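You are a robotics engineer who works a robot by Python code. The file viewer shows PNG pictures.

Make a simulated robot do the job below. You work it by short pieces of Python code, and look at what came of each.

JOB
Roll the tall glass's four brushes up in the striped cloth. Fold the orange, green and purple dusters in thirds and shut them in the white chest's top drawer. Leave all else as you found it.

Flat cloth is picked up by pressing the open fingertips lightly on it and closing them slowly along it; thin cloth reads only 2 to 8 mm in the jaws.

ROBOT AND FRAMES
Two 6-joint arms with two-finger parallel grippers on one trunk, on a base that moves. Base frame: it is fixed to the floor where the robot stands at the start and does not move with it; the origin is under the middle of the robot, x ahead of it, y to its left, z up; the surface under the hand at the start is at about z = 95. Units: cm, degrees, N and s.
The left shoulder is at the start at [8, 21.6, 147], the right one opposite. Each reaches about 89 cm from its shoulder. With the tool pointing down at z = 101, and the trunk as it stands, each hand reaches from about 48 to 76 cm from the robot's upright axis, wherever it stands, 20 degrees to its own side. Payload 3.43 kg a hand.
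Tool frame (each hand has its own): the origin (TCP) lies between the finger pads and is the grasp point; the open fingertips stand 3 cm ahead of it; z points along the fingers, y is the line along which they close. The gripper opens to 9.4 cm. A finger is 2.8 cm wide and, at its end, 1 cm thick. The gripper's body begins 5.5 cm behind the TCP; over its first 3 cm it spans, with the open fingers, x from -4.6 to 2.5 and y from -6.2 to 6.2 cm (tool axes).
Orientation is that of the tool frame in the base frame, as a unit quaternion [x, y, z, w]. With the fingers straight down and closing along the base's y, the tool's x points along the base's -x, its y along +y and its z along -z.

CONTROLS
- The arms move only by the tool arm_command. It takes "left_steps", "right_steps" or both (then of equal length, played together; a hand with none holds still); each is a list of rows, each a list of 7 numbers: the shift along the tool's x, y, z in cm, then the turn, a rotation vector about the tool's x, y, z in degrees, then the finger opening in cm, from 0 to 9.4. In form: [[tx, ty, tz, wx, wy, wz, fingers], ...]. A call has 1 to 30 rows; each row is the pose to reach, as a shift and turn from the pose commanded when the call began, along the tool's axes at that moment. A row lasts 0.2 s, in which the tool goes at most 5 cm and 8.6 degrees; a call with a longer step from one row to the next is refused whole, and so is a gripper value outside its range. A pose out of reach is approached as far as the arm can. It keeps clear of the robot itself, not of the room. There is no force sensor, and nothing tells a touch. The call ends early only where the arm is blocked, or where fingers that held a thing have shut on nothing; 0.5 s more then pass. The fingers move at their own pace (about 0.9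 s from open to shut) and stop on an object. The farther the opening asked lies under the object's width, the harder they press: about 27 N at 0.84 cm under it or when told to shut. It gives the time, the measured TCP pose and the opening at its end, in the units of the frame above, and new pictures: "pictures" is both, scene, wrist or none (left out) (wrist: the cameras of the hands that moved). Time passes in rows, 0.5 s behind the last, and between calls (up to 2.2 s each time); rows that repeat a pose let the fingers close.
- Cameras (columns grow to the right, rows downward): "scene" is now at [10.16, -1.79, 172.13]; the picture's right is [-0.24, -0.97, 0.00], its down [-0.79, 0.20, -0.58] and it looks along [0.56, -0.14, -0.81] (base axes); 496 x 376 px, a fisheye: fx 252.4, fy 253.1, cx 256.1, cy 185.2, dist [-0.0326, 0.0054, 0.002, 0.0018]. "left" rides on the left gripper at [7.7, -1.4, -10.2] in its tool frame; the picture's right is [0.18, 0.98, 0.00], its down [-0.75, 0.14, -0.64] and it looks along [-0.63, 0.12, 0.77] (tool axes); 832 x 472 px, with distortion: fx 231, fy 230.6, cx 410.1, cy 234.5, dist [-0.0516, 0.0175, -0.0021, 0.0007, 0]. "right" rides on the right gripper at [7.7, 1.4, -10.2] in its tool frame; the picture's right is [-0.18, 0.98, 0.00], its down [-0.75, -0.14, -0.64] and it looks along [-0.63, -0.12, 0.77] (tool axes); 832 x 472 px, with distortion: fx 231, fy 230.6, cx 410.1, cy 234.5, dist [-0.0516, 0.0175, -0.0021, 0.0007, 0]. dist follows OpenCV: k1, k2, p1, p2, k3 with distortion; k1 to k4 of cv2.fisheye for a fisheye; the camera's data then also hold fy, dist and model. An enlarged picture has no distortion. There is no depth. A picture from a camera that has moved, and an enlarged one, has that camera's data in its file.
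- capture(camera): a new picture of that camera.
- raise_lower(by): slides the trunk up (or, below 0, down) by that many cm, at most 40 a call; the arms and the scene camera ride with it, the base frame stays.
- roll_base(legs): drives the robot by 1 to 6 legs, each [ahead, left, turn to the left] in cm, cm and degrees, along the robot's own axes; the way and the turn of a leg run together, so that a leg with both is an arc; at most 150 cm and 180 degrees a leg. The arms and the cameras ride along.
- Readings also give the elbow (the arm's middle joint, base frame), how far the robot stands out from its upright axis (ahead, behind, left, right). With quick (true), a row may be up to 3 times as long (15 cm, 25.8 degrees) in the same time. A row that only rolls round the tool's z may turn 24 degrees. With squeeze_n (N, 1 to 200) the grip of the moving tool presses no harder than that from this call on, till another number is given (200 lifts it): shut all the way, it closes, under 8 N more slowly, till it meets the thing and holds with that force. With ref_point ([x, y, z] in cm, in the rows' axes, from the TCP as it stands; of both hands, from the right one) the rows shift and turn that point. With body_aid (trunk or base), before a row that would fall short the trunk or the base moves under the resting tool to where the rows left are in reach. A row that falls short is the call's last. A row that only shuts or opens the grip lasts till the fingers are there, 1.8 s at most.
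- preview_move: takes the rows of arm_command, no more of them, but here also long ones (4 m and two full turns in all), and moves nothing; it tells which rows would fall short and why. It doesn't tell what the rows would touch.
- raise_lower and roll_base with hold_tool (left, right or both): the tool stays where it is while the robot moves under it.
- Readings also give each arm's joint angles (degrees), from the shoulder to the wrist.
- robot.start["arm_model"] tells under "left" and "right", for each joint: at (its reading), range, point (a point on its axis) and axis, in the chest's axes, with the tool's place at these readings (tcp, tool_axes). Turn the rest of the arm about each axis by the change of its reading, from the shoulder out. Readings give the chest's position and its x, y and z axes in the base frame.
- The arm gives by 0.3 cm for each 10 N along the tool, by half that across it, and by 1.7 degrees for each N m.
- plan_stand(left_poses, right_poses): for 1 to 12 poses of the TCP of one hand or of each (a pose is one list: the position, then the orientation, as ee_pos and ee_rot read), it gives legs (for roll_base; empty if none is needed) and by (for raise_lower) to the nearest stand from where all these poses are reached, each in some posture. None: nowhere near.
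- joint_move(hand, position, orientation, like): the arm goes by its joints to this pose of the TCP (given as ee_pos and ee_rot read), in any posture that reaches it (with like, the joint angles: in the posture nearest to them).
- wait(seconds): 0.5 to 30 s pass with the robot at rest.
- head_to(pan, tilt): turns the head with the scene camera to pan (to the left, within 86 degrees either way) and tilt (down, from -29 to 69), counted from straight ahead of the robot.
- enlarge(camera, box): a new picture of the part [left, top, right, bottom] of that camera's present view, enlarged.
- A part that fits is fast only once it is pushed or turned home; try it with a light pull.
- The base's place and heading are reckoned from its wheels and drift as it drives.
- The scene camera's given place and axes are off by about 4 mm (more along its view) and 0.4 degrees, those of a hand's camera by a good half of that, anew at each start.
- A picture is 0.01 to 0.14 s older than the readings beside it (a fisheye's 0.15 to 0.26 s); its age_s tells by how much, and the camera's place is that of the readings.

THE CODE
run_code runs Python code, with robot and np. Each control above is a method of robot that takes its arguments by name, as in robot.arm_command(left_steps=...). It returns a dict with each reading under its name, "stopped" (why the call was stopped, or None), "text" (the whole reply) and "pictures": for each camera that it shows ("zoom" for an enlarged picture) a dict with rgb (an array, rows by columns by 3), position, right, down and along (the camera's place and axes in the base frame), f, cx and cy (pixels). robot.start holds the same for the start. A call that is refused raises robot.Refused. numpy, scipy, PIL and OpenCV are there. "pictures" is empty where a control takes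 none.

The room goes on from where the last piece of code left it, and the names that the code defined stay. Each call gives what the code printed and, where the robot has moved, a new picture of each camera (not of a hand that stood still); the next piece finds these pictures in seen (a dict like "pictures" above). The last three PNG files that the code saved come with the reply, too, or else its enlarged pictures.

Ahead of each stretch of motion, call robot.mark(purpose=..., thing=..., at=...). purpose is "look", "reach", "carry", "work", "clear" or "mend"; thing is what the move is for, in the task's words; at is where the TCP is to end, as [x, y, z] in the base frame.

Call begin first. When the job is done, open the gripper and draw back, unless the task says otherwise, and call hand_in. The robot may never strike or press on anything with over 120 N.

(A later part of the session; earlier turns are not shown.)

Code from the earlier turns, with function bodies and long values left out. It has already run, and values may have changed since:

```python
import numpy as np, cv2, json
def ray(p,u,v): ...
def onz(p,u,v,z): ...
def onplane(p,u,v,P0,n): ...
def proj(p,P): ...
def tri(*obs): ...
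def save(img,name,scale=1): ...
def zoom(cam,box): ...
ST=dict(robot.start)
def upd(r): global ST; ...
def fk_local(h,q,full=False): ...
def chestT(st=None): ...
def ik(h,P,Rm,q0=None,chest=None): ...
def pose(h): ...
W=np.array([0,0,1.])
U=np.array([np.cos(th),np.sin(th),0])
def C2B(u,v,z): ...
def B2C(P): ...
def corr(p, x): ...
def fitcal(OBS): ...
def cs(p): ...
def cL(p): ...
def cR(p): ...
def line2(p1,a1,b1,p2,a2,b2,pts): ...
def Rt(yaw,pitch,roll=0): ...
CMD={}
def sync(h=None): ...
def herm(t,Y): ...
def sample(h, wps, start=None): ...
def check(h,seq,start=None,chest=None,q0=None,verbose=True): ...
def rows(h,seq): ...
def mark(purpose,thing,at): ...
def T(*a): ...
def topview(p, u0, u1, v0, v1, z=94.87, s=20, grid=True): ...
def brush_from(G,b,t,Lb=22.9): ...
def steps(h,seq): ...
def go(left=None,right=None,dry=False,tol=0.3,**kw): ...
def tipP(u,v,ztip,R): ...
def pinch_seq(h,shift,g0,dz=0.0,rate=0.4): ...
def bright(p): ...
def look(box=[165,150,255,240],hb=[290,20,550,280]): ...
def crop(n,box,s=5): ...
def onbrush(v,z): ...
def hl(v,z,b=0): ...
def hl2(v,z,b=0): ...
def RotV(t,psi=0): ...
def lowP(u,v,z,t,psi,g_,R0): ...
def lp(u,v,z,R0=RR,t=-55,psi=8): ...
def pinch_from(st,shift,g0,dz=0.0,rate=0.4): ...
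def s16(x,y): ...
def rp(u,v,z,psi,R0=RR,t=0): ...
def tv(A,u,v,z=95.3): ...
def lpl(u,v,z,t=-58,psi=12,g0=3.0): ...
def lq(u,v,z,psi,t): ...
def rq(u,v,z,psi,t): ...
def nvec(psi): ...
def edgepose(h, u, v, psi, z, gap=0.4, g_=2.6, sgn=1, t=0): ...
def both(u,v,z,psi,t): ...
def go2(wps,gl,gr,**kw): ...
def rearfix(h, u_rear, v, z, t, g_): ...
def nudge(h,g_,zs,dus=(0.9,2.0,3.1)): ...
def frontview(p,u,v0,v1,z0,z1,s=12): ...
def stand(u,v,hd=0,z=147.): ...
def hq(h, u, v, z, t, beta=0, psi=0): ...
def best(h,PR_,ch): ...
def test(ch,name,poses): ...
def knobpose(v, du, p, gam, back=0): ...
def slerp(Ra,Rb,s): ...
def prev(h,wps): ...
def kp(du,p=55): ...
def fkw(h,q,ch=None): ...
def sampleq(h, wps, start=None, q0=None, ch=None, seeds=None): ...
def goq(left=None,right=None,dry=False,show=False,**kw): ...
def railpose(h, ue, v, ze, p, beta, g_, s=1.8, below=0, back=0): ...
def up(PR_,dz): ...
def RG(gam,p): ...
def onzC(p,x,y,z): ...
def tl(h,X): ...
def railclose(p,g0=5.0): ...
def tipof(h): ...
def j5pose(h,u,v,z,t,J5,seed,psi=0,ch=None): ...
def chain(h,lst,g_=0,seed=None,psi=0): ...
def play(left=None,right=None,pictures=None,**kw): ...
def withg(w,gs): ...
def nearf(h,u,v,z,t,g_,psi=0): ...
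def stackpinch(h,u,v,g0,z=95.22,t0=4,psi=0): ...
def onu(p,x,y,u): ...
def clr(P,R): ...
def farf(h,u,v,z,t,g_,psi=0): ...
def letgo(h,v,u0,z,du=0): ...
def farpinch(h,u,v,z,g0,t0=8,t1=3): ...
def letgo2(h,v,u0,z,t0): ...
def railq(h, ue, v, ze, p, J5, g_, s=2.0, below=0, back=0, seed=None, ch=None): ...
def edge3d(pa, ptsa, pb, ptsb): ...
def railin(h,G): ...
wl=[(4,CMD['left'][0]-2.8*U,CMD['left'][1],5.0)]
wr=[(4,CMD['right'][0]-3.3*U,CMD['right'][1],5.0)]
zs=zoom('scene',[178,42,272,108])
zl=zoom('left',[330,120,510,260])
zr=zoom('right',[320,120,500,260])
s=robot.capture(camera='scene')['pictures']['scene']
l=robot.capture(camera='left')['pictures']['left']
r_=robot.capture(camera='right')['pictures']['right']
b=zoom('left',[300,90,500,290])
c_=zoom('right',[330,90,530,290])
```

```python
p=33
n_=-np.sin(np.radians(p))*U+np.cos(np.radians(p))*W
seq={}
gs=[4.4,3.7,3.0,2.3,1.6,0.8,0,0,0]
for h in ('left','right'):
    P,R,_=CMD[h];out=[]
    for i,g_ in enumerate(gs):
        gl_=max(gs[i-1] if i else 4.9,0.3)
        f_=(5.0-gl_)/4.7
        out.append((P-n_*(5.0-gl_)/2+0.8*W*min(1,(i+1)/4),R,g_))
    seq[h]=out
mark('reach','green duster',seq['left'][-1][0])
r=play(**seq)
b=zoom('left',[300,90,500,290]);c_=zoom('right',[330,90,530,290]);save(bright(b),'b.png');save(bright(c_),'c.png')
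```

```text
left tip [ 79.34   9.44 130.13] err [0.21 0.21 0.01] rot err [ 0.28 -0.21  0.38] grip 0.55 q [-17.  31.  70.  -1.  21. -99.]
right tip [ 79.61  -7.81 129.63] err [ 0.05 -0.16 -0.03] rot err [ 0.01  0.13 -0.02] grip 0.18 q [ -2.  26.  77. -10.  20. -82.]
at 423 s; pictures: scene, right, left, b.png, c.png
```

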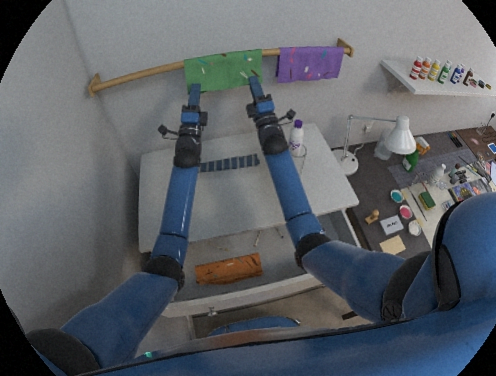

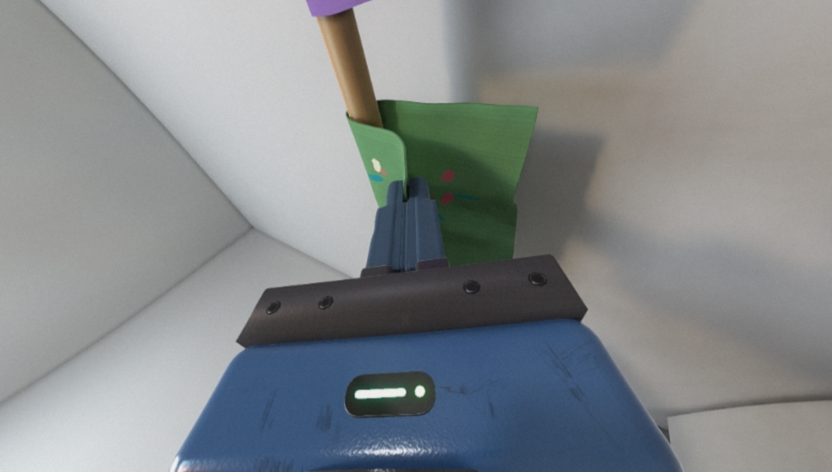

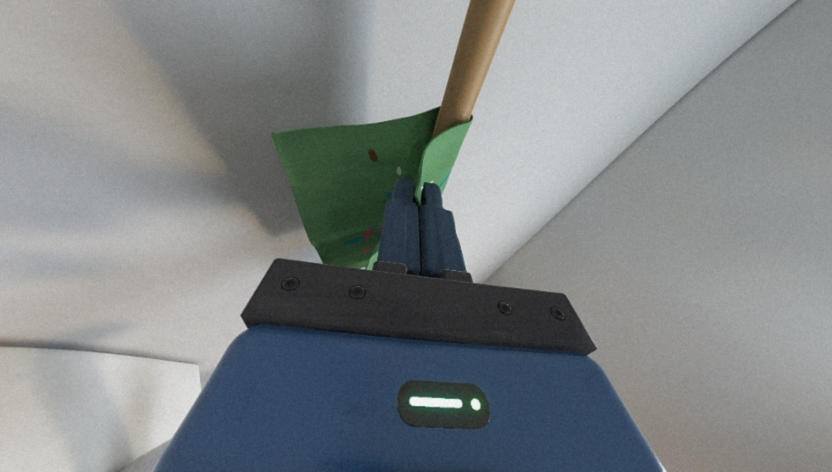

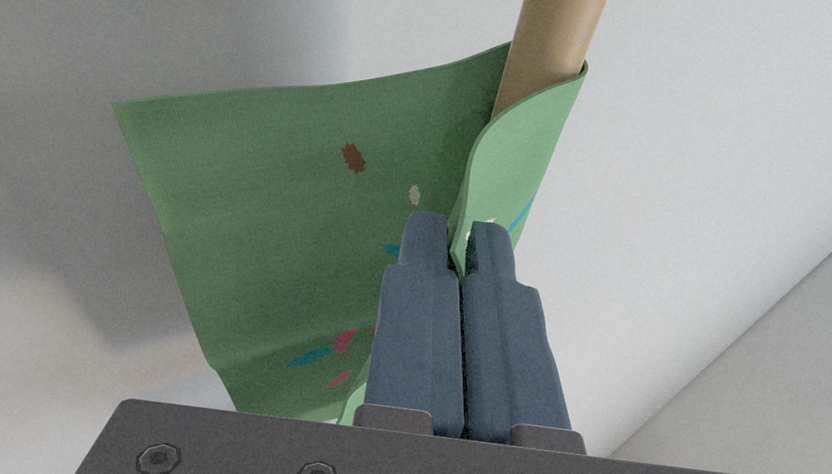

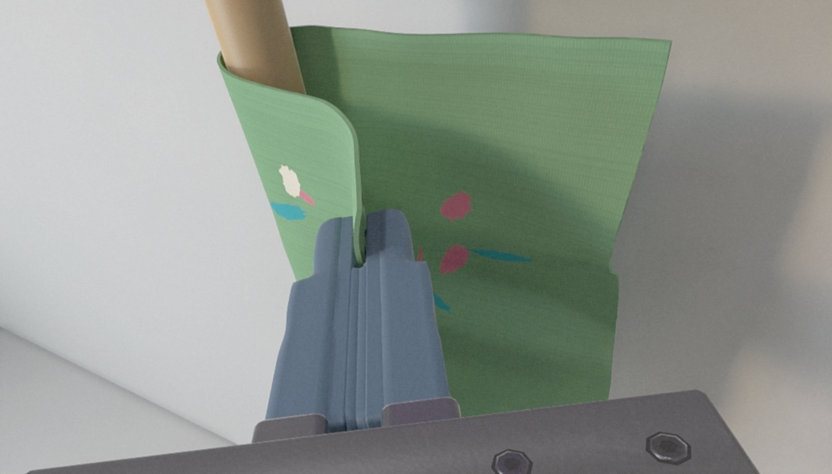

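```python
tL,tR=tipof('left'),tipof('right');SEP=tL[1]-tR[1];print(tL,tR,SEP)
VLf=20.6;VRf=VLf-SEP+0.35
wl=chain('left',[(3,76.5,tL[1]+0.1,132.0,-122,-1),(4,67,tL[1]+2,133,-117,-1),(5,57.5,tL[1]+6.5,130.5,-106,-1),(7,49.5,VLf,123,-84,-1),(2,50.2,VLf,119.8,-80,-1),(8,60,VLf,109.8,-62,-5),(6,71.6,VLf,100.4,-46,-5)])
wr=chain('right',[(3,76.7,tR[1]+0.1,131.6,-122,-10),(4,67,tR[1]+2.2,132.8,-117,-10),(5,57.5,tR[1]+6.8,130.4,-106,-10),(7,49.5,VRf,123,-84,-10),(2,50.2,VRf,119.8,-80,-10),(8,60,VRf,109.8,-62,0),(6,71.6,VRf,100.4,-46,10)])
S=goq(left=wl[:4],right=wr[:4],dry=True,show=True)
```

```text
[ 79.15   9.2  130.12] [ 79.55  -7.66 129.67] 16.861490370426615
left (76.5, np.float64(9.3), 132.0, -122) beta -16 [-18.  26.  82.  -1.  13. -99.]
left (67, np.float64(11.2), 133, -117) beta -17 [-19.  12. 109.  -1.  -5. -98.]
left (57.5, np.float64(15.7), 130.5, -106) beta -17 [-18.  -5. 132.  -1. -22. -94.]
left (49.5, 20.6, 123, -84) beta -15 [-15. -20. 147.  -1. -43. -88.]
left (50.2, 20.6, 119.8, -80) beta -14 [-15. -20. 144.  -1. -43. -87.]
left (60, 20.6, 109.8, -62) beta -8 [-14.  -3. 123.  -5. -58. -81.]
left (71.6, 20.6, 100.4, -46) beta -4 [-11.  19.  88.  -5. -60. -80.]
right (76.7, np.float64(-7.6), 131.6, -122) beta 5 [ -3.  21.  88. -10.  13. -82.]
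right (67, np.float64(-5.5), 132.8, -117) beta 5 [ -6.   7. 114. -10.  -4. -83.]
right (57.5, np.float64(-0.9), 130.4, -106) beta 10 [-14.  -7. 133. -10. -21. -85.]
right (49.5, np.float64(4.1), 123, -84) beta 18 [-25. -17. 145. -10. -44. -80.]
right (50.2, np.float64(4.1), 119.8, -80) beta 17 [-25. -17. 142. -10. -44. -79.]
right (60, np.float64(4.1), 109.8, -62) beta 15 [-17.  -1. 120.   0. -56. -82.]
right (71.6, np.float64(4.1), 100.4, -46) beta 17 [-11.  20.  85.  10. -57. -88.]
BAD left [[18, 3]]
left rows 19 qmin [-19. -21.   0.  72.  -1. -42. -99.] qmax [-15.  30.   0. 147.  -1.  19. -88.]
   tip [ 79.   9. 131.] cam [ 68.  24. 124.] wr [ 60.  15. 118.] el [ 29.  25. 115.] [-18.  30.  72.  -1.  19. -99.]
   tip [ 78.   9. 131.] cam [ 67.  25. 125.] wr [ 59.  15. 119.] el [ 29.  25. 114.] [-18.  28.  77.  -1.  16. -99.]
   tip [ 76.   9. 132.] cam [ 66.  25. 125.] wr [ 57.  16. 120.] el [ 28.  25. 114.] [-18.  26.  82.  -1.  13. -99.]
   tip [ 75.  10. 132.] cam [ 64.  25. 126.] wr [ 55.  16. 121.] el [ 26.  26. 113.] [-18.  23.  88.  -1.   9. -98.]
   tip [ 72.  10. 133.] cam [ 62.  26. 127.] wr [ 53.  17. 121.] el [ 24.  26. 112.] [-19.  20.  95.  -1.   4. -98.]
   tip [ 69.  11. 133.] cam [ 59.  26. 127.] wr [ 50.  17. 122.] el [ 22.  27. 111.] [-19.  15. 103.  -1.  -1. -98.]
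   tip [ 67.  11. 133.] cam [ 56.  27. 128.] wr [ 47.  18. 123.] el [ 19.  28. 110.] [-19.  12. 109.  -1.  -5. -98.]
   tip [ 65.  12. 133.] cam [ 54.  28. 128.] wr [ 45.  19. 123.] el [ 18.  28. 109.] [-19.   8. 114.  -1.  -9. -97.]
   tip [ 63.  13. 132.] cam [ 52.  29. 128.] wr [ 42.  20. 124.] el [ 15.  29. 109.] [-19.   5. 119.  -1. -12. -96.]
   tip [ 61.  14. 132.] cam [ 50.  30. 128.] wr [ 40.  21. 124.] el [ 13.  30. 108.] [-19.   1. 124.  -1. -15. -96.]
   tip [ 59.  15. 131.] cam [ 48.  31. 127.] wr [ 38.  22. 124.] el [ 11.  31. 108.] [-18.  -2. 128.  -1. -19. -95.]
   tip [ 57.  16. 131.] cam [ 46.  31. 127.] wr [ 36.  23. 124.] el [ 10.  31. 108.] [-18.  -5. 132.  -1. -22. -94.]
   tip [ 56.  17. 130.] cam [ 44.  32. 127.] wr [ 34.  23. 125.] el [  8.  32. 108.] [-18.  -8. 135.  -1. -25. -93.]
   tip [ 54.  17. 128.] cam [ 43.  33. 126.] wr [ 32.  24. 125.] el [  6.  32. 108.] [-17. -11. 139.  -1. -29. -92.]
   tip [ 53.  18. 127.] cam [ 41.  34. 126.] wr [ 30.  25. 125.] el [  4.  33. 108.] [-17. -14. 141.  -1. -33. -91.]
   tip [ 52.  19. 125.] cam [ 39.  35. 125.] wr [ 29.  26. 125.] el [  3.  33. 109.] [-16. -17. 144.  -1. -36. -90.]
   tip [ 50.  20. 124.] cam [ 38.  35. 125.] wr [ 28.  26. 125.] el [  1.  34. 109.] [-16. -19. 146.  -1. -39. -89.]
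   tip [ 50.  20. 123.] cam [ 37.  36. 124.] wr [ 27.  26. 125.] el [  0.  34. 109.] [-15. -20. 147.  -1. -41. -88.]
   tip [ 49.  21. 123.] cam [ 37.  36. 124.] wr [ 27.  27. 125.] el [  0.  34. 109.] [-15. -21. 147.  -1. -42. -88.]
right rows 19 qmin [-25. -17.   0.  79. -10. -44. -85.] qmax [ -2.  25.   0. 145.  -9.  19. -80.]
   tip [ 79.  -8. 130.] cam [ 67. -20. 122.] wr [ 59. -10. 117.] el [ 28. -11. 113.] [ -2.  25.  79.  -9.  19. -82.]
   tip [ 78.  -8. 131.] cam [ 65. -20. 123.] wr [ 58. -10. 118.] el [ 27. -11. 113.] [ -3.  23.  83. -10.  16. -82.]
   tip [ 77.  -8. 132.] cam [ 64. -20. 124.] wr [ 57.  -9. 119.] el [ 26. -11. 112.] [ -3.  21.  88. -10.  13. -82.]
   tip [ 75.  -7. 132.] cam [ 62. -20. 124.] wr [ 55.  -9. 120.] el [ 24. -11. 111.] [ -3.  19.  94. -10.   9. -82.]
   tip [ 72.  -7. 132.] cam [ 59. -19. 125.] wr [ 52.  -9. 121.] el [ 22. -11. 110.] [ -4.  15. 101. -10.   5. -82.]
   tip [ 69.  -6. 133.] cam [ 56. -19. 126.] wr [ 49.  -8. 121.] el [ 19. -11. 110.] [ -5.  11. 108. -10.   0. -83.]
   tip [ 67.  -5. 133.] cam [ 54. -18. 126.] wr [ 46.  -8. 122.] el [ 17. -11. 109.] [ -6.   7. 114. -10.  -4. -83.]
   tip [ 65.  -5. 133.] cam [ 52. -18. 126.] wr [ 44.  -7. 123.] el [ 15. -11. 109.] [ -8.   4. 119. -10.  -8. -83.]
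   tip [ 63.  -4. 132.] cam [ 49. -17. 127.] wr [ 41.  -6. 123.] el [ 13. -11. 108.] [ -9.   1. 123. -10. -11. -84.]
   tip [ 61.  -3. 132.] cam [ 48. -16. 127.] wr [ 39.  -6. 123.] el [ 11. -11. 108.] [-11.  -2. 127. -10. -14. -84.]
   tip [ 59.  -2. 131.] cam [ 46. -16. 127.] wr [ 37.  -5. 124.] el [ 10. -12. 108.] [-13.  -5. 130. -10. -18. -84.]
   tip [ 58.  -1. 130.] cam [ 44. -15. 127.] wr [ 35.  -5. 124.] el [  8. -12. 108.] [-14.  -7. 133. -10. -21. -85.]
   tip [ 56.   0. 130.] cam [ 43. -14. 126.] wr [ 34.  -5. 124.] el [  7. -12. 108.] [-16.  -9. 136. -10. -25. -84.]
   tip [ 54.   1. 128.] cam [ 42. -14. 126.] wr [ 32.  -4. 125.] el [  6. -13. 108.] [-18. -11. 139. -10. -29. -84.]
   tip [ 53.   2. 127.] cam [ 40. -13. 126.] wr [ 30.  -4. 125.] el [  5. -13. 108.] [-20. -13. 141. -10. -33. -83.]
   tip [ 52.   3. 125.] cam [ 39. -13. 125.] wr [ 29.  -4. 125.] el [  4. -14. 109.] [-22. -15. 143. -10. -37. -82.]
   tip [ 50.   3. 124.] cam [ 39. -12. 125.] wr [ 28.  -3. 125.] el [  3. -14. 109.] [-24. -16. 144. -10. -41. -81.]
   tip [ 50.   4. 123.] cam [ 38. -12. 124.] wr [ 27.  -3. 125.] el [  3. -15. 109.] [-25. -17. 145. -10. -43. -80.]
   tip [ 50.   4. 123.] cam [ 38. -12. 124.] wr [ 27.  -3. 125.] el [  2. -15. 109.] [-25. -17. 145. -10. -44. -80.]
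at 423 s; pictures: none, as the robot has not moved
```

```python
wl=chain('left',[(3,76.5,tL[1]+0.1,132.0,-122,-1),(4,67,tL[1]+2,133,-117,-1),(5,57.5,tL[1]+6.5,130.5,-106,-1),(8,50.0,VLf,122.3,-84,-1)])
wr=chain('right',[(3,76.7,tR[1]+0.1,131.6,-122,-10),(4,67,tR[1]+2.2,132.8,-117,-10),(5,57.5,tR[1]+6.8,130.4,-106,-10),(8,50.2,VRf,122.3,-84,-10)])
S=goq(left=wl,right=wr,dry=True)
mark('carry','green duster',wr[-1][1])
r=play(**S)
zs=zoom('scene',[170,130,310,260]);save(bright(zs),'a.png',1.6)
pl=robot.capture(camera='left')['pictures']['left'];pr=robot.capture(camera='right')['pictures']['right']
save(bright(pl),'b.png');save(bright(pr),'c.png')
```

```text
left (76.5, np.float64(9.3), 132.0, -122) beta -16 [-18.  26.  82.  -1.  13. -99.]
left (67, np.float64(11.2), 133, -117) beta -17 [-19.  12. 109.  -1.  -5. -98.]
left (57.5, np.float64(15.7), 130.5, -106) beta -17 [-18.  -5. 132.  -1. -22. -94.]
left (50.0, 20.6, 122.3, -84) beta -14 [-15. -20. 146.  -1. -41. -88.]
right (76.7, np.float64(-7.6), 131.6, -122) beta 5 [ -3.  21.  88. -10.  13. -82.]
right (67, np.float64(-5.5), 132.8, -117) beta 5 [ -6.   7. 114. -10.  -4. -83.]
right (57.5, np.float64(-0.9), 130.4, -106) beta 10 [-14.  -7. 133. -10. -21. -85.]
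right (50.2, np.float64(4.1), 122.3, -84) beta 18 [-25. -17. 143. -10. -43. -80.]
left rows 20 qmin [-19. -20.   0.  72.  -1. -41. -99.] qmax [-15.  30.   0. 146.  -1.  19. -88.]
right rows 20 qmin [-25. -17.   0.  79. -10. -43. -85.] qmax [ -2.  25.   0. 143.  -9.  19. -80.]
left tip [ 50.13  20.73 122.22] err [ 0.14  0.1  -0.08] rot err [ 0.37 -0.13  0.21] grip 0.52 q [-15. -20. 146.  -1. -41. -88.]
right tip [ 50.19   4.02 122.32] err [-0.01 -0.06  0.02] rot err [-0.21 -0.07 -0.09] grip 0.18 q [-24. -17. 143. -10. -43. -80.]
at 429 s; pictures: scene, right, left, a.png, b.png, c.png
```

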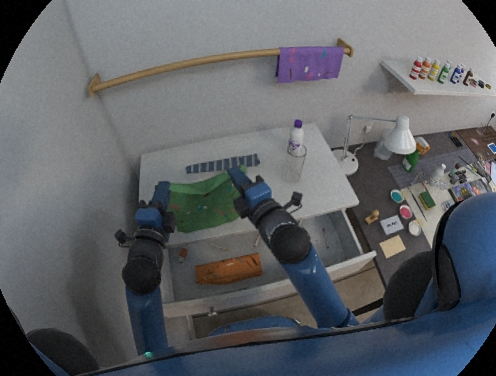

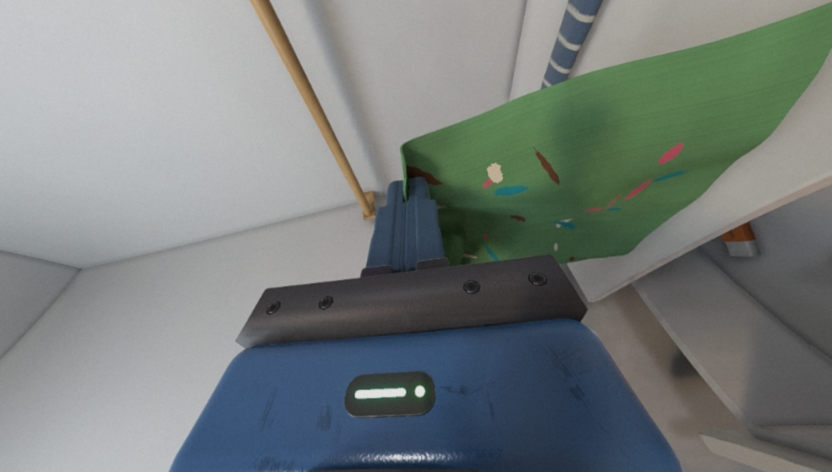

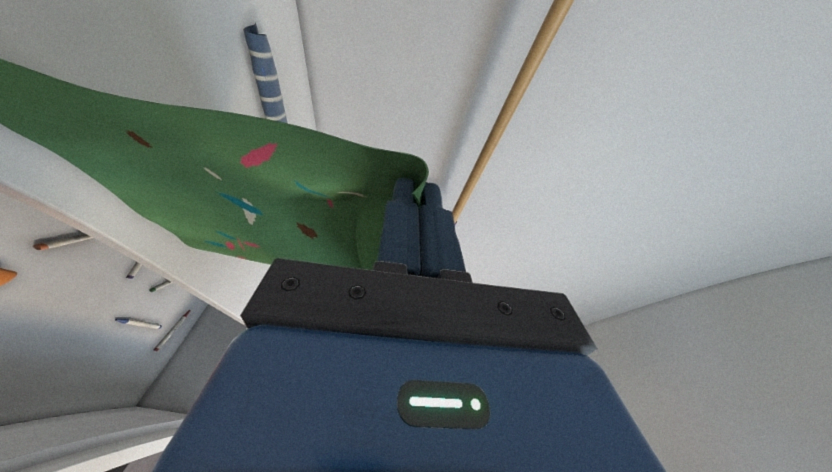

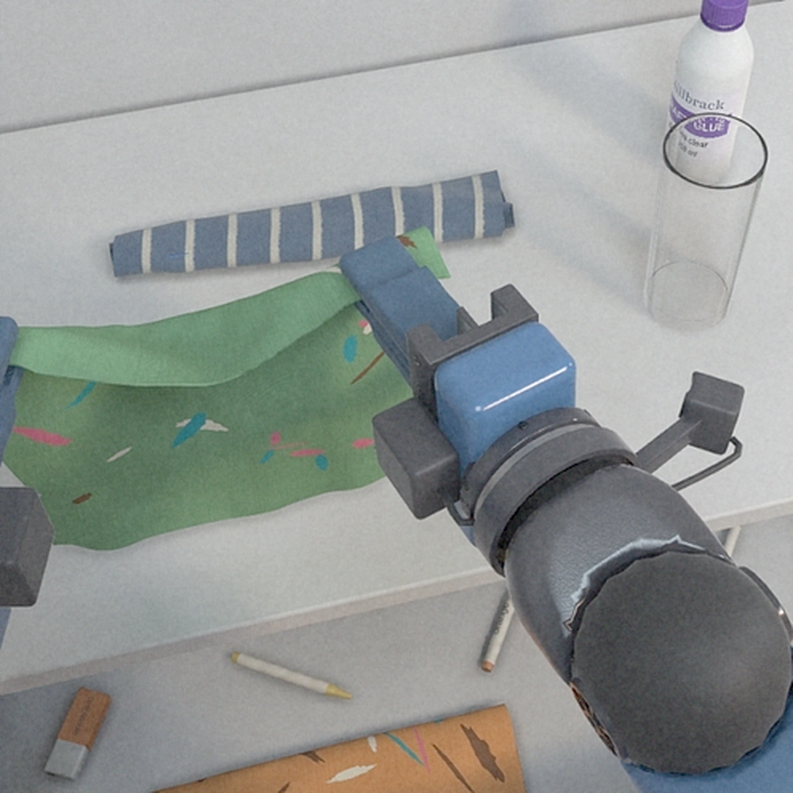

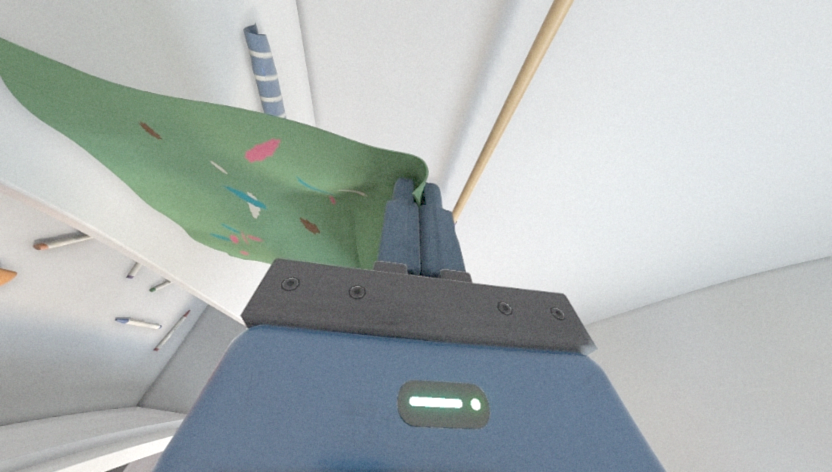

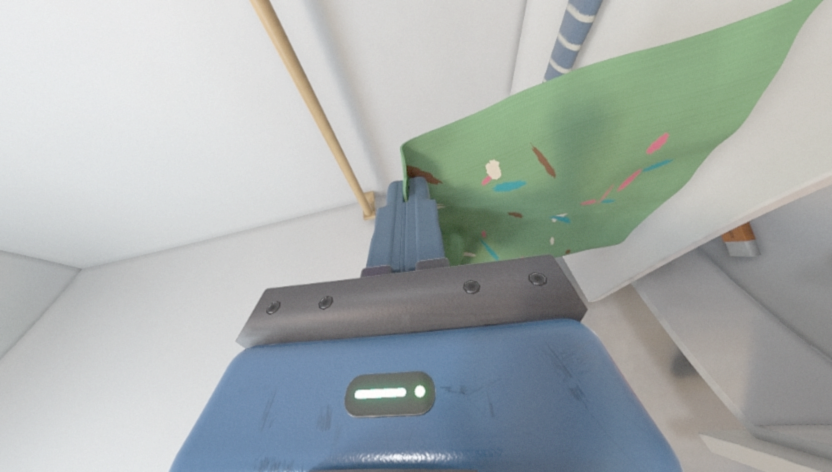

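```python
zs=zoom('scene',[150,160,270,260]);save(bright(zs),'a.png',1.6)
pl=robot.capture(camera='left')['pictures']['left'];pr=robot.capture(camera='right')['pictures']['right']
save(bright(pl),'b.png');save(bright(pr),'c.png')
```

```text
at 431 s; pictures: a.png, b.png, c.png
```

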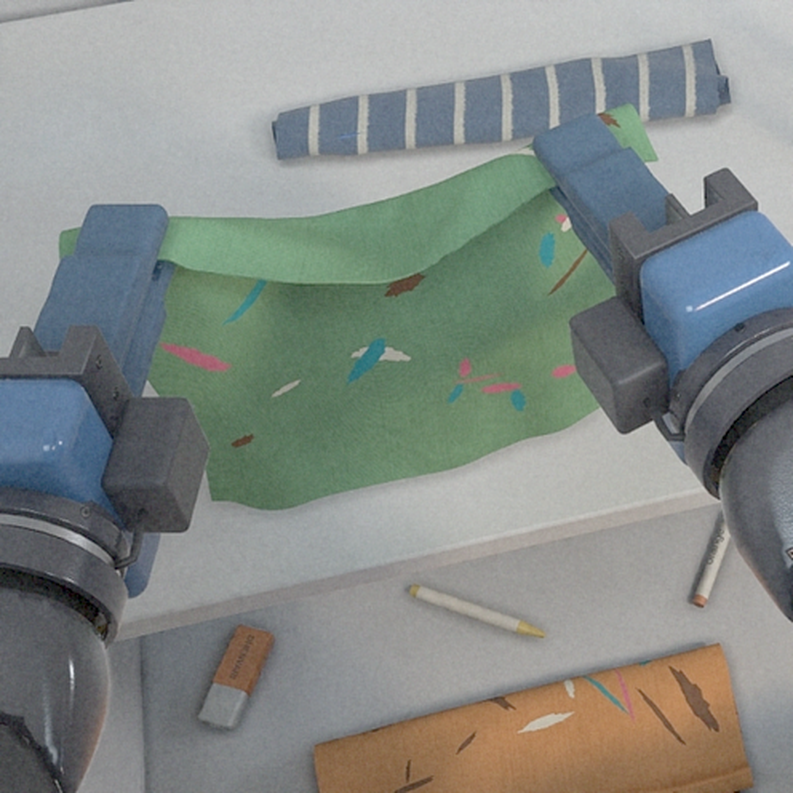

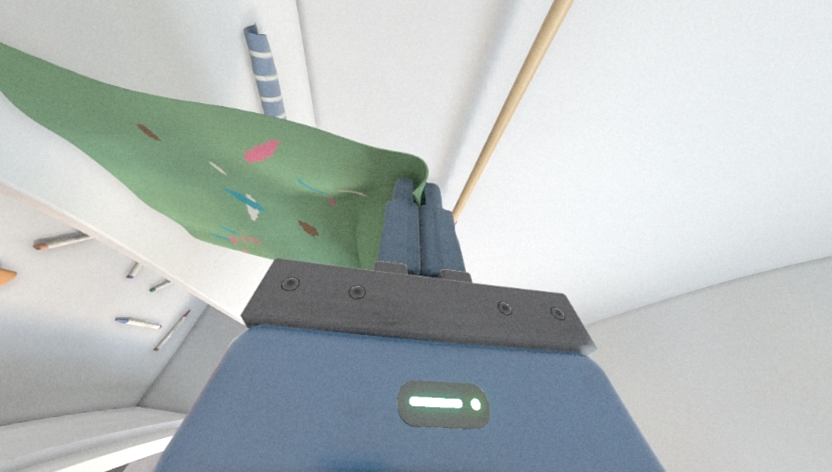

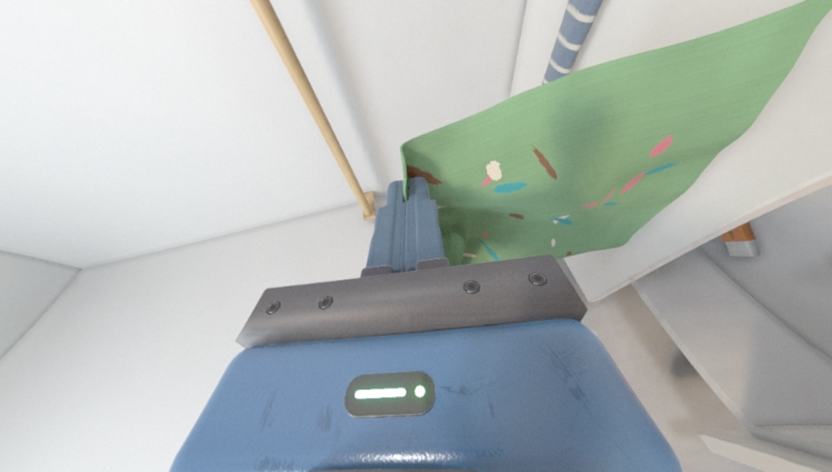

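```python
zs_=cs(zs);pl_=cL(pl);pr_=cR(pr)
def e3(pa,ptsa,pb,ptsb,rng=(8,110)):
    pts=np.array(ptsb,float);dense=np.concatenate([np.linspace(pts[i],pts[i+1],40) for i in range(len(pts)-1)])
    for x,y in ptsa:
        o,d=ray(pa,x,y);ss=np.linspace(*rng,3000);Xs=o+ss[:,None]*d;px=proj(pb,Xs)
        D=np.linalg.norm(px[:,None]-dense[None],axis=2).min(1);i=D.argmin()
        print(B2C(Xs[i]).round(2),round(D[i],1))
sc=1/1.6
pts=[(211,500),(270,509),(350,489),(450,468),(530,436),(595,409)]
e3(zs_,[(x*sc,y*sc) for x,y in pts],pl_,[(0,88),(25,117),(75,148),(130,187),(195,237)],(50,100))
e3(zs_,[(x*sc,y*sc) for x,y in pts],pr_,[(830,5),(790,68),(755,123),(715,160),(680,197),(622,245),(565,258)],(50,100))
print(T((zs_,371*sc,360*sc),(pl_,243,199),(pr_,558,221)))
print(T((zs_,196*sc,357*sc),(pl_,262,151)))
```

```text
[ 45.58  22.21 108.23] 0.1
[ 48.64  21.15 100.59] 2.0
[50.17 17.51 98.05] 0.1
[52.08 12.5  94.48] 0.1
[50.89  7.89 98.28] 0.1
[52.22  4.17 97.32] 4.9
[51.   24.45 98.5 ] 0.1
[50.07 21.65 97.95] 0.4
[ 48.94  17.21 100.32] 0.1
[49.41 12.21 99.41] 0.1
[ 46.51   7.9  106.2 ] 0.1
[52.    4.19 97.7 ] 0.1
(array([ 51.53,  14.54, 107.8 ]), [0.09, 0.04, 0.13])
(array([ 50.33,  21.5 , 112.53]), [0.01, 0.01])
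at 431 s; pictures: none, as the robot has not moved
```

```python
VRf=VLf-SEP+0.1
wl=chain('left',[(2,50.0,VLf,119.9,-82,-1),(2,52.6,VLf,118.0,-78,-2),(5,60.8,VLf,110.0,-62,-7),(7,71.6,VLf,100.5,-46,-11)])
wr=chain('right',[(2,50.2,VRf+0.2,119.9,-82,-12),(2,52.8,VRf+0.1,118.0,-78,-14),(5,61.0,VRf,110.0,-62,-11),(7,71.8,VRf,100.5,-46,-4)])
S=goq(left=wl,right=wr,dry=True)
mark('work','green duster',wr[-1][1])
r=play(**S)
zs=zoom('scene',[150,140,290,250]);save(topview(cs(zs),44,80,-8,32,z=95.1,s=20),'a.png')
pl=robot.capture(camera='left')['pictures']['left'];pr=robot.capture(camera='right')['pictures']['right']
save(bright(pl),'b.png');save(bright(pr),'c.png')
```

```text
left (50.0, 20.6, 119.9, -82) beta -14 [-15. -22. 143.  -1. -40. -87.]
left (52.6, 20.6, 118.0, -78) beta -13 [-15. -17. 139.  -2. -44. -86.]
left (60.8, 20.6, 110.0, -62) beta -7 [-14.  -1. 121.  -7. -58. -80.]
left (71.6, 20.6, 100.5, -46) beta 0 [-13.  19.  87. -11. -61. -75.]
right (50.2, np.float64(4.0), 119.9, -82) beta 17 [-25. -18. 141. -12. -41. -77.]
right (52.8, np.float64(3.9), 118.0, -78) beta 14 [-25. -14. 137. -14. -46. -75.]
right (61.0, np.float64(3.8), 110.0, -62) beta 9 [-21.   1. 119. -11. -58. -74.]
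right (71.8, np.float64(3.8), 100.5, -46) beta 8 [-15.  20.  85.  -4. -59. -77.]
left rows 16 qmin [-15. -22.   0.  87. -11. -61. -88.] qmax [-13.  19.   0. 145.  -1. -40. -75.]
right rows 16 qmin [-25. -18.   0.  85. -14. -59. -79.] qmax [-15.  20.   0. 142.  -4. -41. -74.]
left tip [ 71.83  20.87 100.48] err [ 0.25  0.24 -0.02] rot err [ 0.27 -0.07  0.03] grip 0.52 q [-13.  19.  87. -11. -61. -76.]
right tip [ 71.81   3.67 100.48] err [-0.   -0.16 -0.02] rot err [-0.12  0.02 -0.23] grip 0.18 q [-15.  20.  85.  -4. -59. -77.]
at 434 s; pictures: scene, right, left, a.png, b.png, c.png
```

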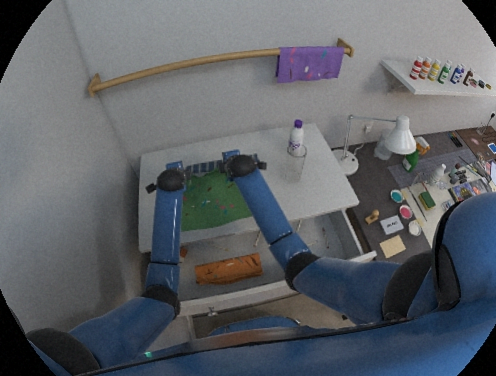

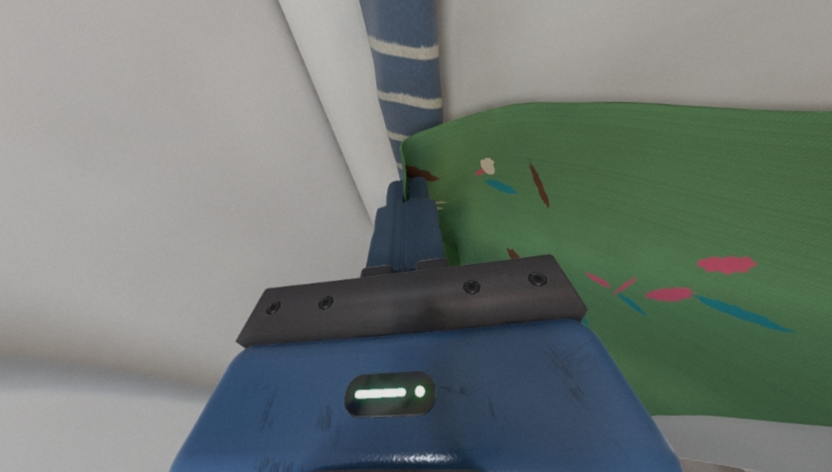

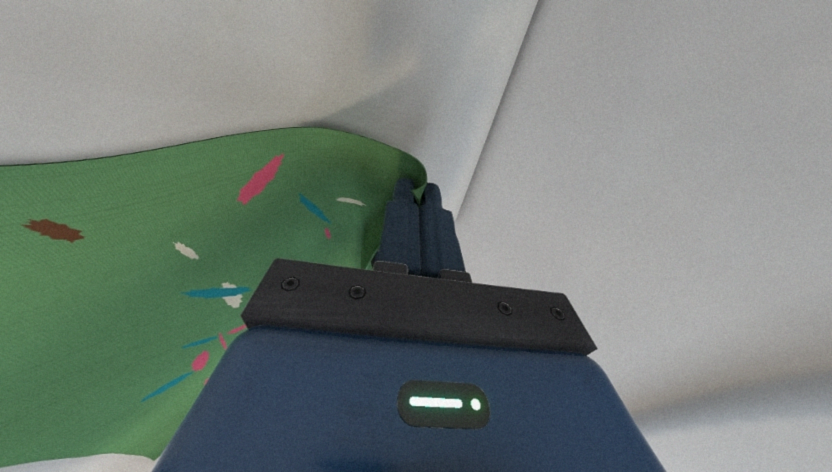

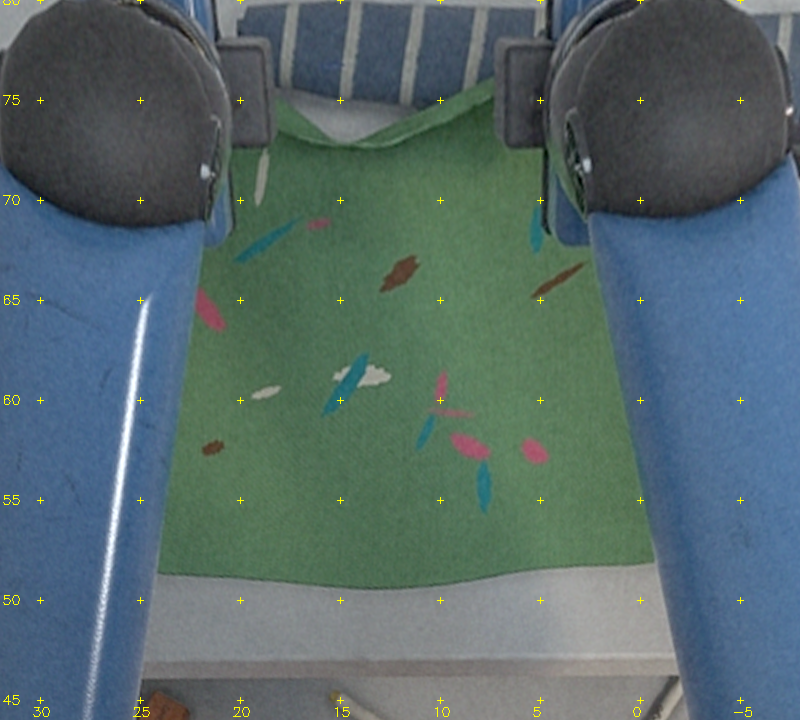

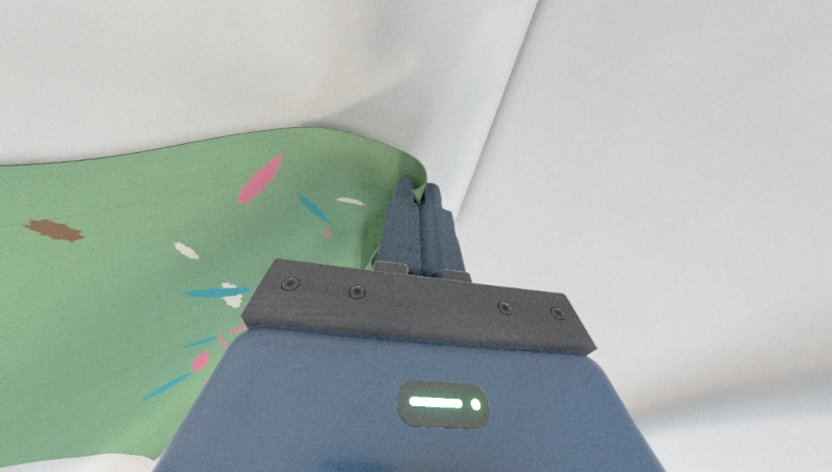

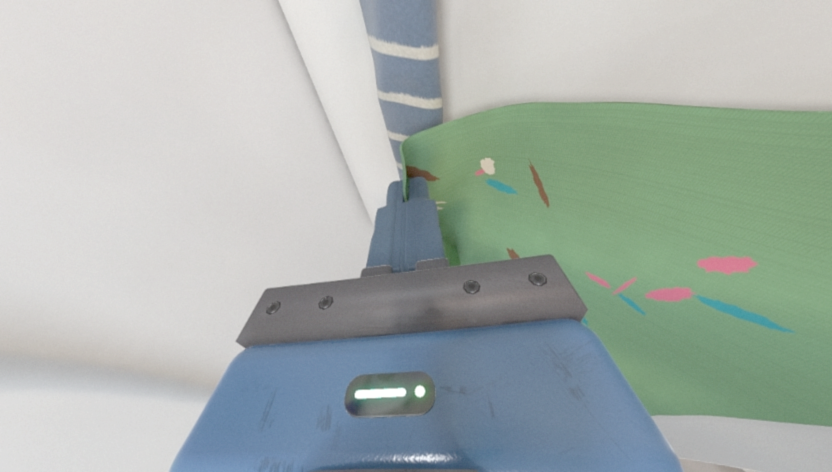

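```python
zs=zoom('scene',[175,150,245,200]);save(bright(zs),'a.png',1.4)
pl_=cL(pl);pr_=cR(pr)
print([onzC(pl_,x,y,95.1).round(1) for x,y in [(0,166),(100,159),(200,139),(280,128),(330,129)]])
print([onzC(pr_,x,y,95.1).round(1) for x,y in [(830,112),(700,106),(600,102),(520,104)]])
zl=zoom('left',[280,90,480,290]);zr=zoom('right',[340,90,540,290]);save(bright(zl),'b.png');save(bright(zr),'c.png')
```

```text
[array([58. , 23.1, 95.1]), array([59.8, 23.2, 95.1]), array([62.8, 23.7, 95.1]), array([66.3, 23.9, 95.1]), array([69.3, 23.6, 95.1])]
[array([59. , -1. , 95.1]), array([61.3, -1.1, 95.1]), array([64.2, -1. , 95.1]), array([67.7, -0.6, 95.1])]
at 434 s; pictures: a.png, b.png, c.png
```

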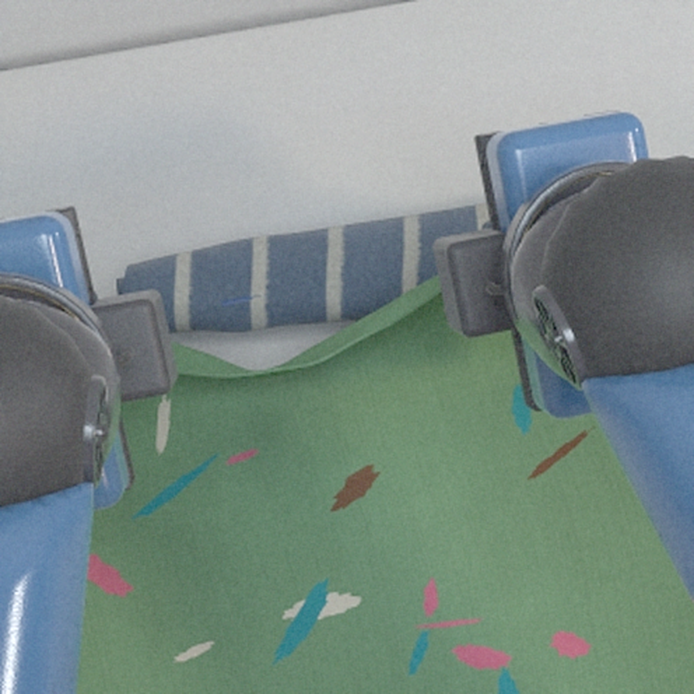

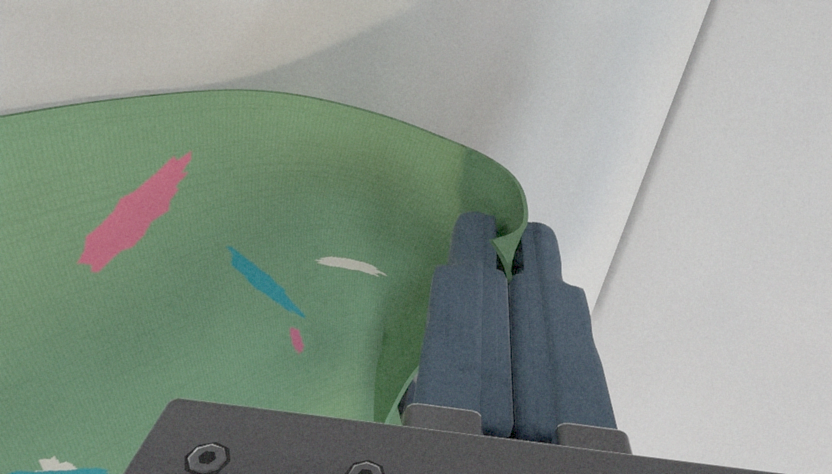

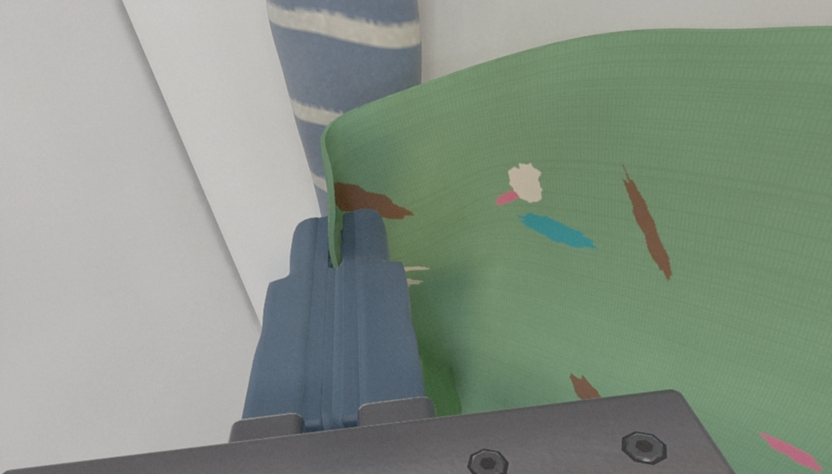

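```python
VL1,VR1=20.7,3.15
wl=chain('left',[(3,69.0,VL1,100.8,-46,-9),(2,66.2,VL1,99.7,-47,-6),(4,62.6,VL1,97.2,-48,-3)])
wr=chain('right',[(3,69.2,VR1+0.15,100.8,-46,-6),(2,66.4,VR1,99.7,-47,-8),(4,62.8,VR1,97.2,-48,-10)])
S=goq(left=wl,right=wr,dry=True)
mark('work','green duster',wr[-1][1])
r=play(**S)
zs=zoom('scene',[150,140,290,250]);save(topview(cs(zs),44,80,-8,32,z=95.4,s=20),'a.png')
zl=zoom('left',[200,40,600,290]);zr=zoom('right',[230,40,630,290]);save(bright(zl),'b.png');save(bright(zr),'c.png')
```

```text
left (69.0, 20.7, 100.8, -46) beta -1 [-13.  15.  94.  -9. -63. -77.]
left (66.2, 20.7, 99.7, -47) beta -4 [-13.  10.  98.  -6. -61. -78.]
left (62.6, 20.7, 97.2, -48) beta -7 [-12.   3. 102.  -3. -56. -80.]
right (69.2, 3.3, 100.8, -46) beta 6 [-16.  16.  91.  -6. -62. -76.]
right (66.4, 3.1, 99.7, -47) beta 6 [-17.  11.  96.  -8. -61. -74.]
right (62.8, 3.1, 97.2, -48) beta 6 [-19.   5.  99. -10. -57. -72.]
left rows 9 qmin [-13.   3.   0.  88. -11. -63. -80.] qmax [-12.  19.   0. 102.  -3. -56. -76.]
right rows 9 qmin [-19.   5.   0.  86. -10. -62. -77.] qmax [-15.  20.   0.  99.  -4. -57. -72.]
left tip [62.78 20.97 97.16] err [ 0.19  0.23 -0.04] rot err [ 0.44 -0.07  0.2 ] grip 0.52 q [-12.   3. 101.  -3. -56. -80.]
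right tip [62.73  3.04 97.26] err [-0.08 -0.1   0.05] rot err [ 0.1  -0.06 -0.21] grip 0.18 q [-19.   5.  99. -10. -57. -72.]
at 436 s; pictures: scene, right, left, a.png, b.png, c.png
```

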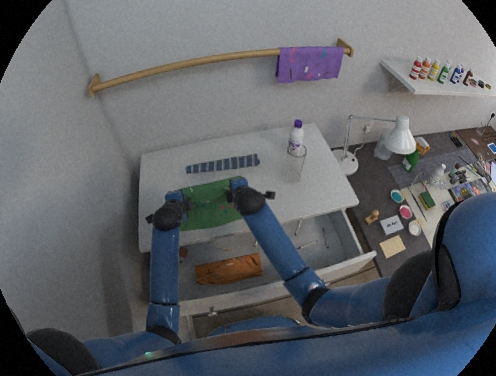

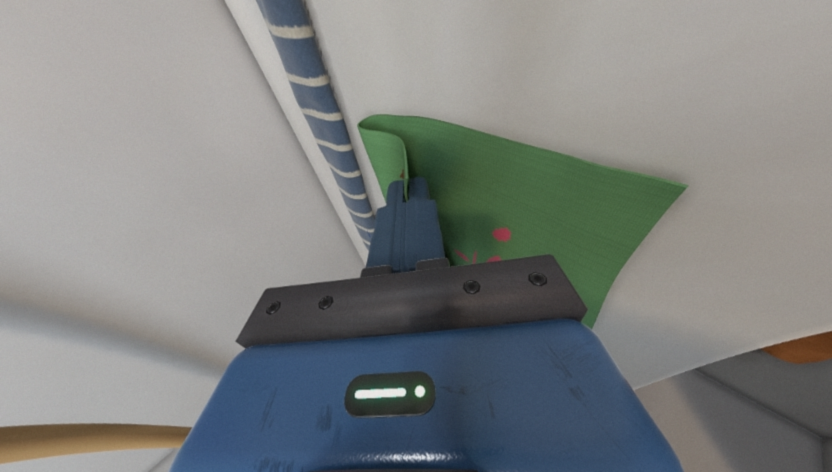

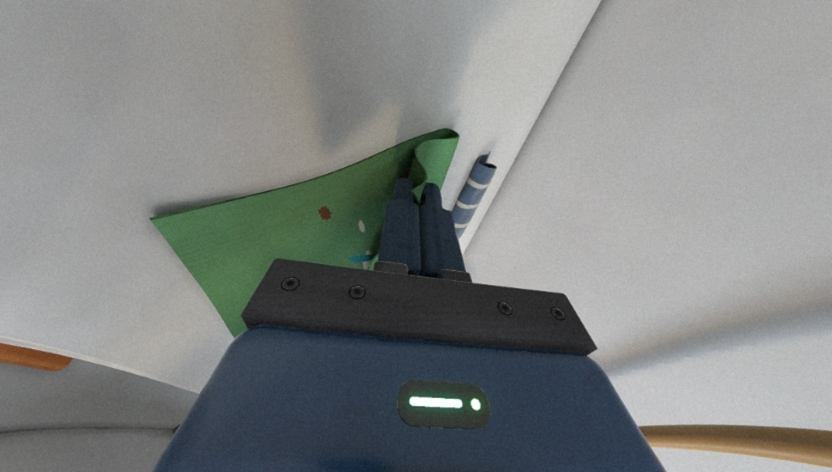

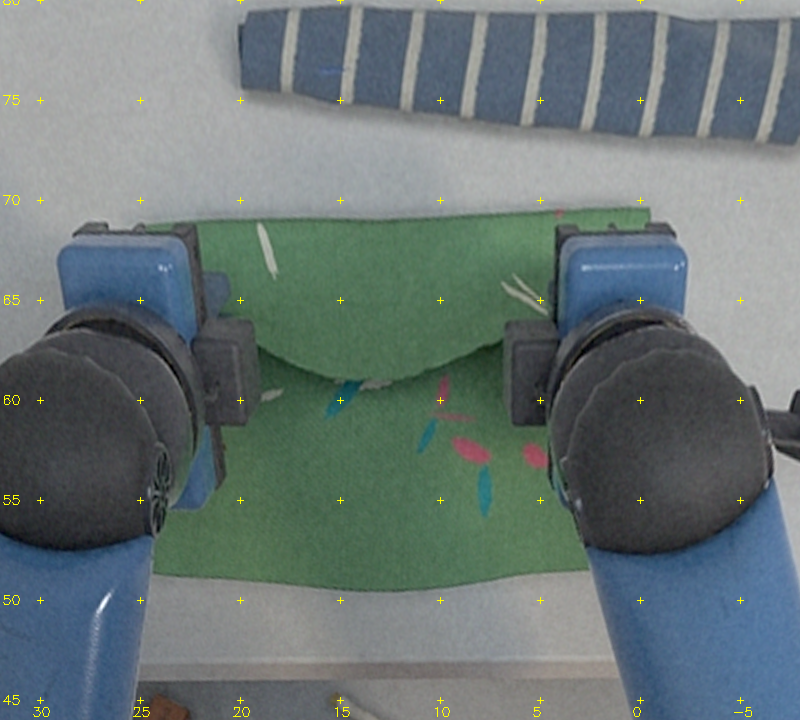

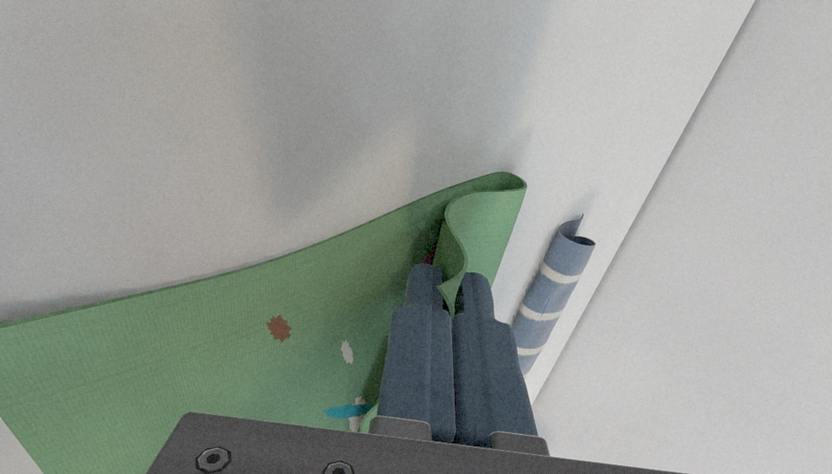

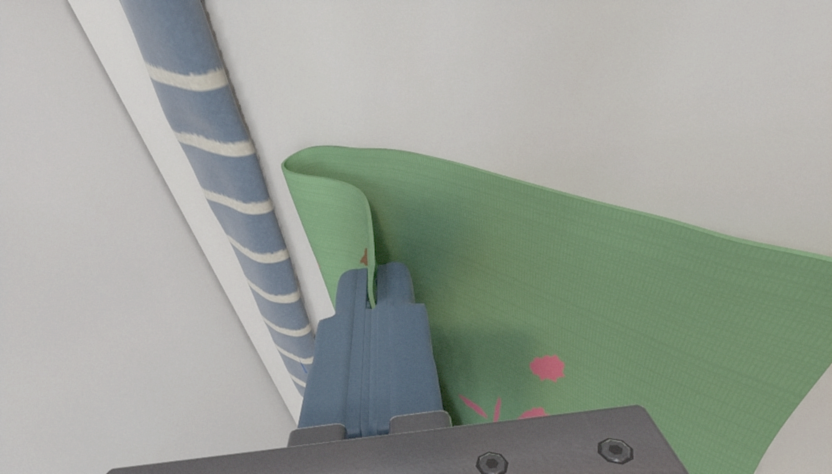

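```python
wl=chain('left',[(2,61.6,VL1,97.15,-48,-3),(1,61.5,VL1,97.3,-48,-3),(3,61.3,VL1,97.5,-48,-3),(4,57.0,VL1,97.7,-46,-3),(2,55.8,VL1-0.2,99.8,-37,-3)])
wr=chain('right',[(2,61.9,VR1,97.15,-48,-10),(1,61.8,VR1,97.3,-48,-10),(3,61.6,VR1,97.5,-48,-10),(4,57.3,VR1,97.7,-46,-11),(2,56.1,VR1,99.8,-37,-12)])
gs=[0,1.9,1.9,1.9,2.2]
S=goq(left=withg(wl,gs),right=withg(wr,gs),dry=True)
VLp,VRp=19.4,3.2
el=[(3,*lq(59.5,20.0,101.6,0,-21),2.6),(3,*lq(65,19.6,101.0,0,-6),2.8),(3,*nearf('left',66.7,VLp,98.0,2,2.8),2.8)]
er=[(3,*rq(59.8,VRp,101.6,0,-21),2.6),(3,*rq(65.3,VRp,101.0,0,-6),2.8),(3,*nearf('right',67.3,VRp,98.0,2,2.8),2.8)]
S2={'left':sample('left',el,start=S['left'][-1]),'right':sample('right',er,start=S['right'][-1])}
for h in S2:
    full=S[h]+S2[h];print(h,len(full),steps(h,full),check(h,full,verbose=False)[:3])
```

```text
left (61.6, 20.7, 97.15, -48) beta -7 [-13.   1. 103.  -3. -56. -80.]
left (61.5, 20.7, 97.3, -48) beta -7 [-13.   1. 104.  -3. -56. -80.]
left (61.3, 20.7, 97.5, -48) beta -7 [-13.   1. 104.  -3. -57. -80.]
left (57.0, 20.7, 97.7, -46) beta -7 [-14.  -5. 112.  -3. -61. -79.]
left (55.8, 20.5, 99.8, -37) beta -6 [-15.  -0. 115.  -3. -78. -78.]
right (61.9, 3.1, 97.15, -48) beta 6 [-19.   4. 101. -10. -57. -72.]
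right (61.8, 3.1, 97.3, -48) beta 6 [-19.   3. 101. -10. -57. -72.]
right (61.6, 3.1, 97.5, -48) beta 6 [-19.   3. 102. -10. -58. -72.]
right (57.3, 3.1, 97.7, -46) beta 6 [-22.  -2. 109. -11. -62. -70.]
right (56.1, 3.1, 99.8, -37) beta 2 [-23.   3. 112. -12. -80. -69.]
left rows 12 qmin [-15.  -5.   0. 102.  -3. -78. -80.] qmax [-12.   2.   0. 115.  -3. -56. -78.]
right rows 12 qmin [-23.  -2.   0. 100. -12. -80. -72.] qmax [-19.   4.   0. 112. -10. -57. -69.]
left 21 (np.float64(2.3059636725540087), np.float64(6.952603054490049)) (np.float64(2.3059636725540087), np.float64(6.952603054490049), 3.705227738426933e-10)
right 21 (np.float64(2.283845726587402), np.float64(6.582137359874774)) (np.float64(2.283845726587402), np.float64(6.582137359874774), 3.6388632024129103e-10)
at 436 s; pictures: none, as the robot has not moved
```

```python
mark('work','green duster',S['right'][5][0])
r=play(left=S['left'][:6],right=S['right'][:6])
mark('reach','green duster',S2['right'][-1][0])
r=play(left=S['left'][6:]+S2['left'],right=S['right'][6:]+S2['right'])
zs=zoom('scene',[150,140,290,250]);save(topview(cs(zs),44,80,-8,32,z=95.4,s=20),'a.png')
zl=zoom('left',[200,40,600,290]);zr=zoom('right',[230,40,630,290]);save(bright(zl),'b.png');save(bright(zr),'c.png')
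```

```text
left tip [61.57 20.94 97.46] err [ 0.29  0.2  -0.04] rot err [0.08 0.04 0.47] grip 1.92 q [-12.   1. 104.  -3. -57. -80.]
right tip [61.62  3.02 97.49] err [ 0.01 -0.11 -0.01] rot err [-0.1   0.13 -0.31] grip 1.89 q [-19.   3. 102. -10. -58. -71.]
left tip [68.36 19.73 97.92] err [ 0.28  0.31 -0.03] rot err [-0.04 -0.08  0.24] grip 2.92 q [-11.  47.  47.   1. -96. -79.]
right tip [68.75  3.06 97.96] err [ 0.05 -0.14  0.01] rot err [-0.09  0.15 -0.05] grip 2.77 q [-13.  51.  40.   1. -93. -76.]
at 441 s; pictures: scene, right, left, a.png, b.png, c.png
```

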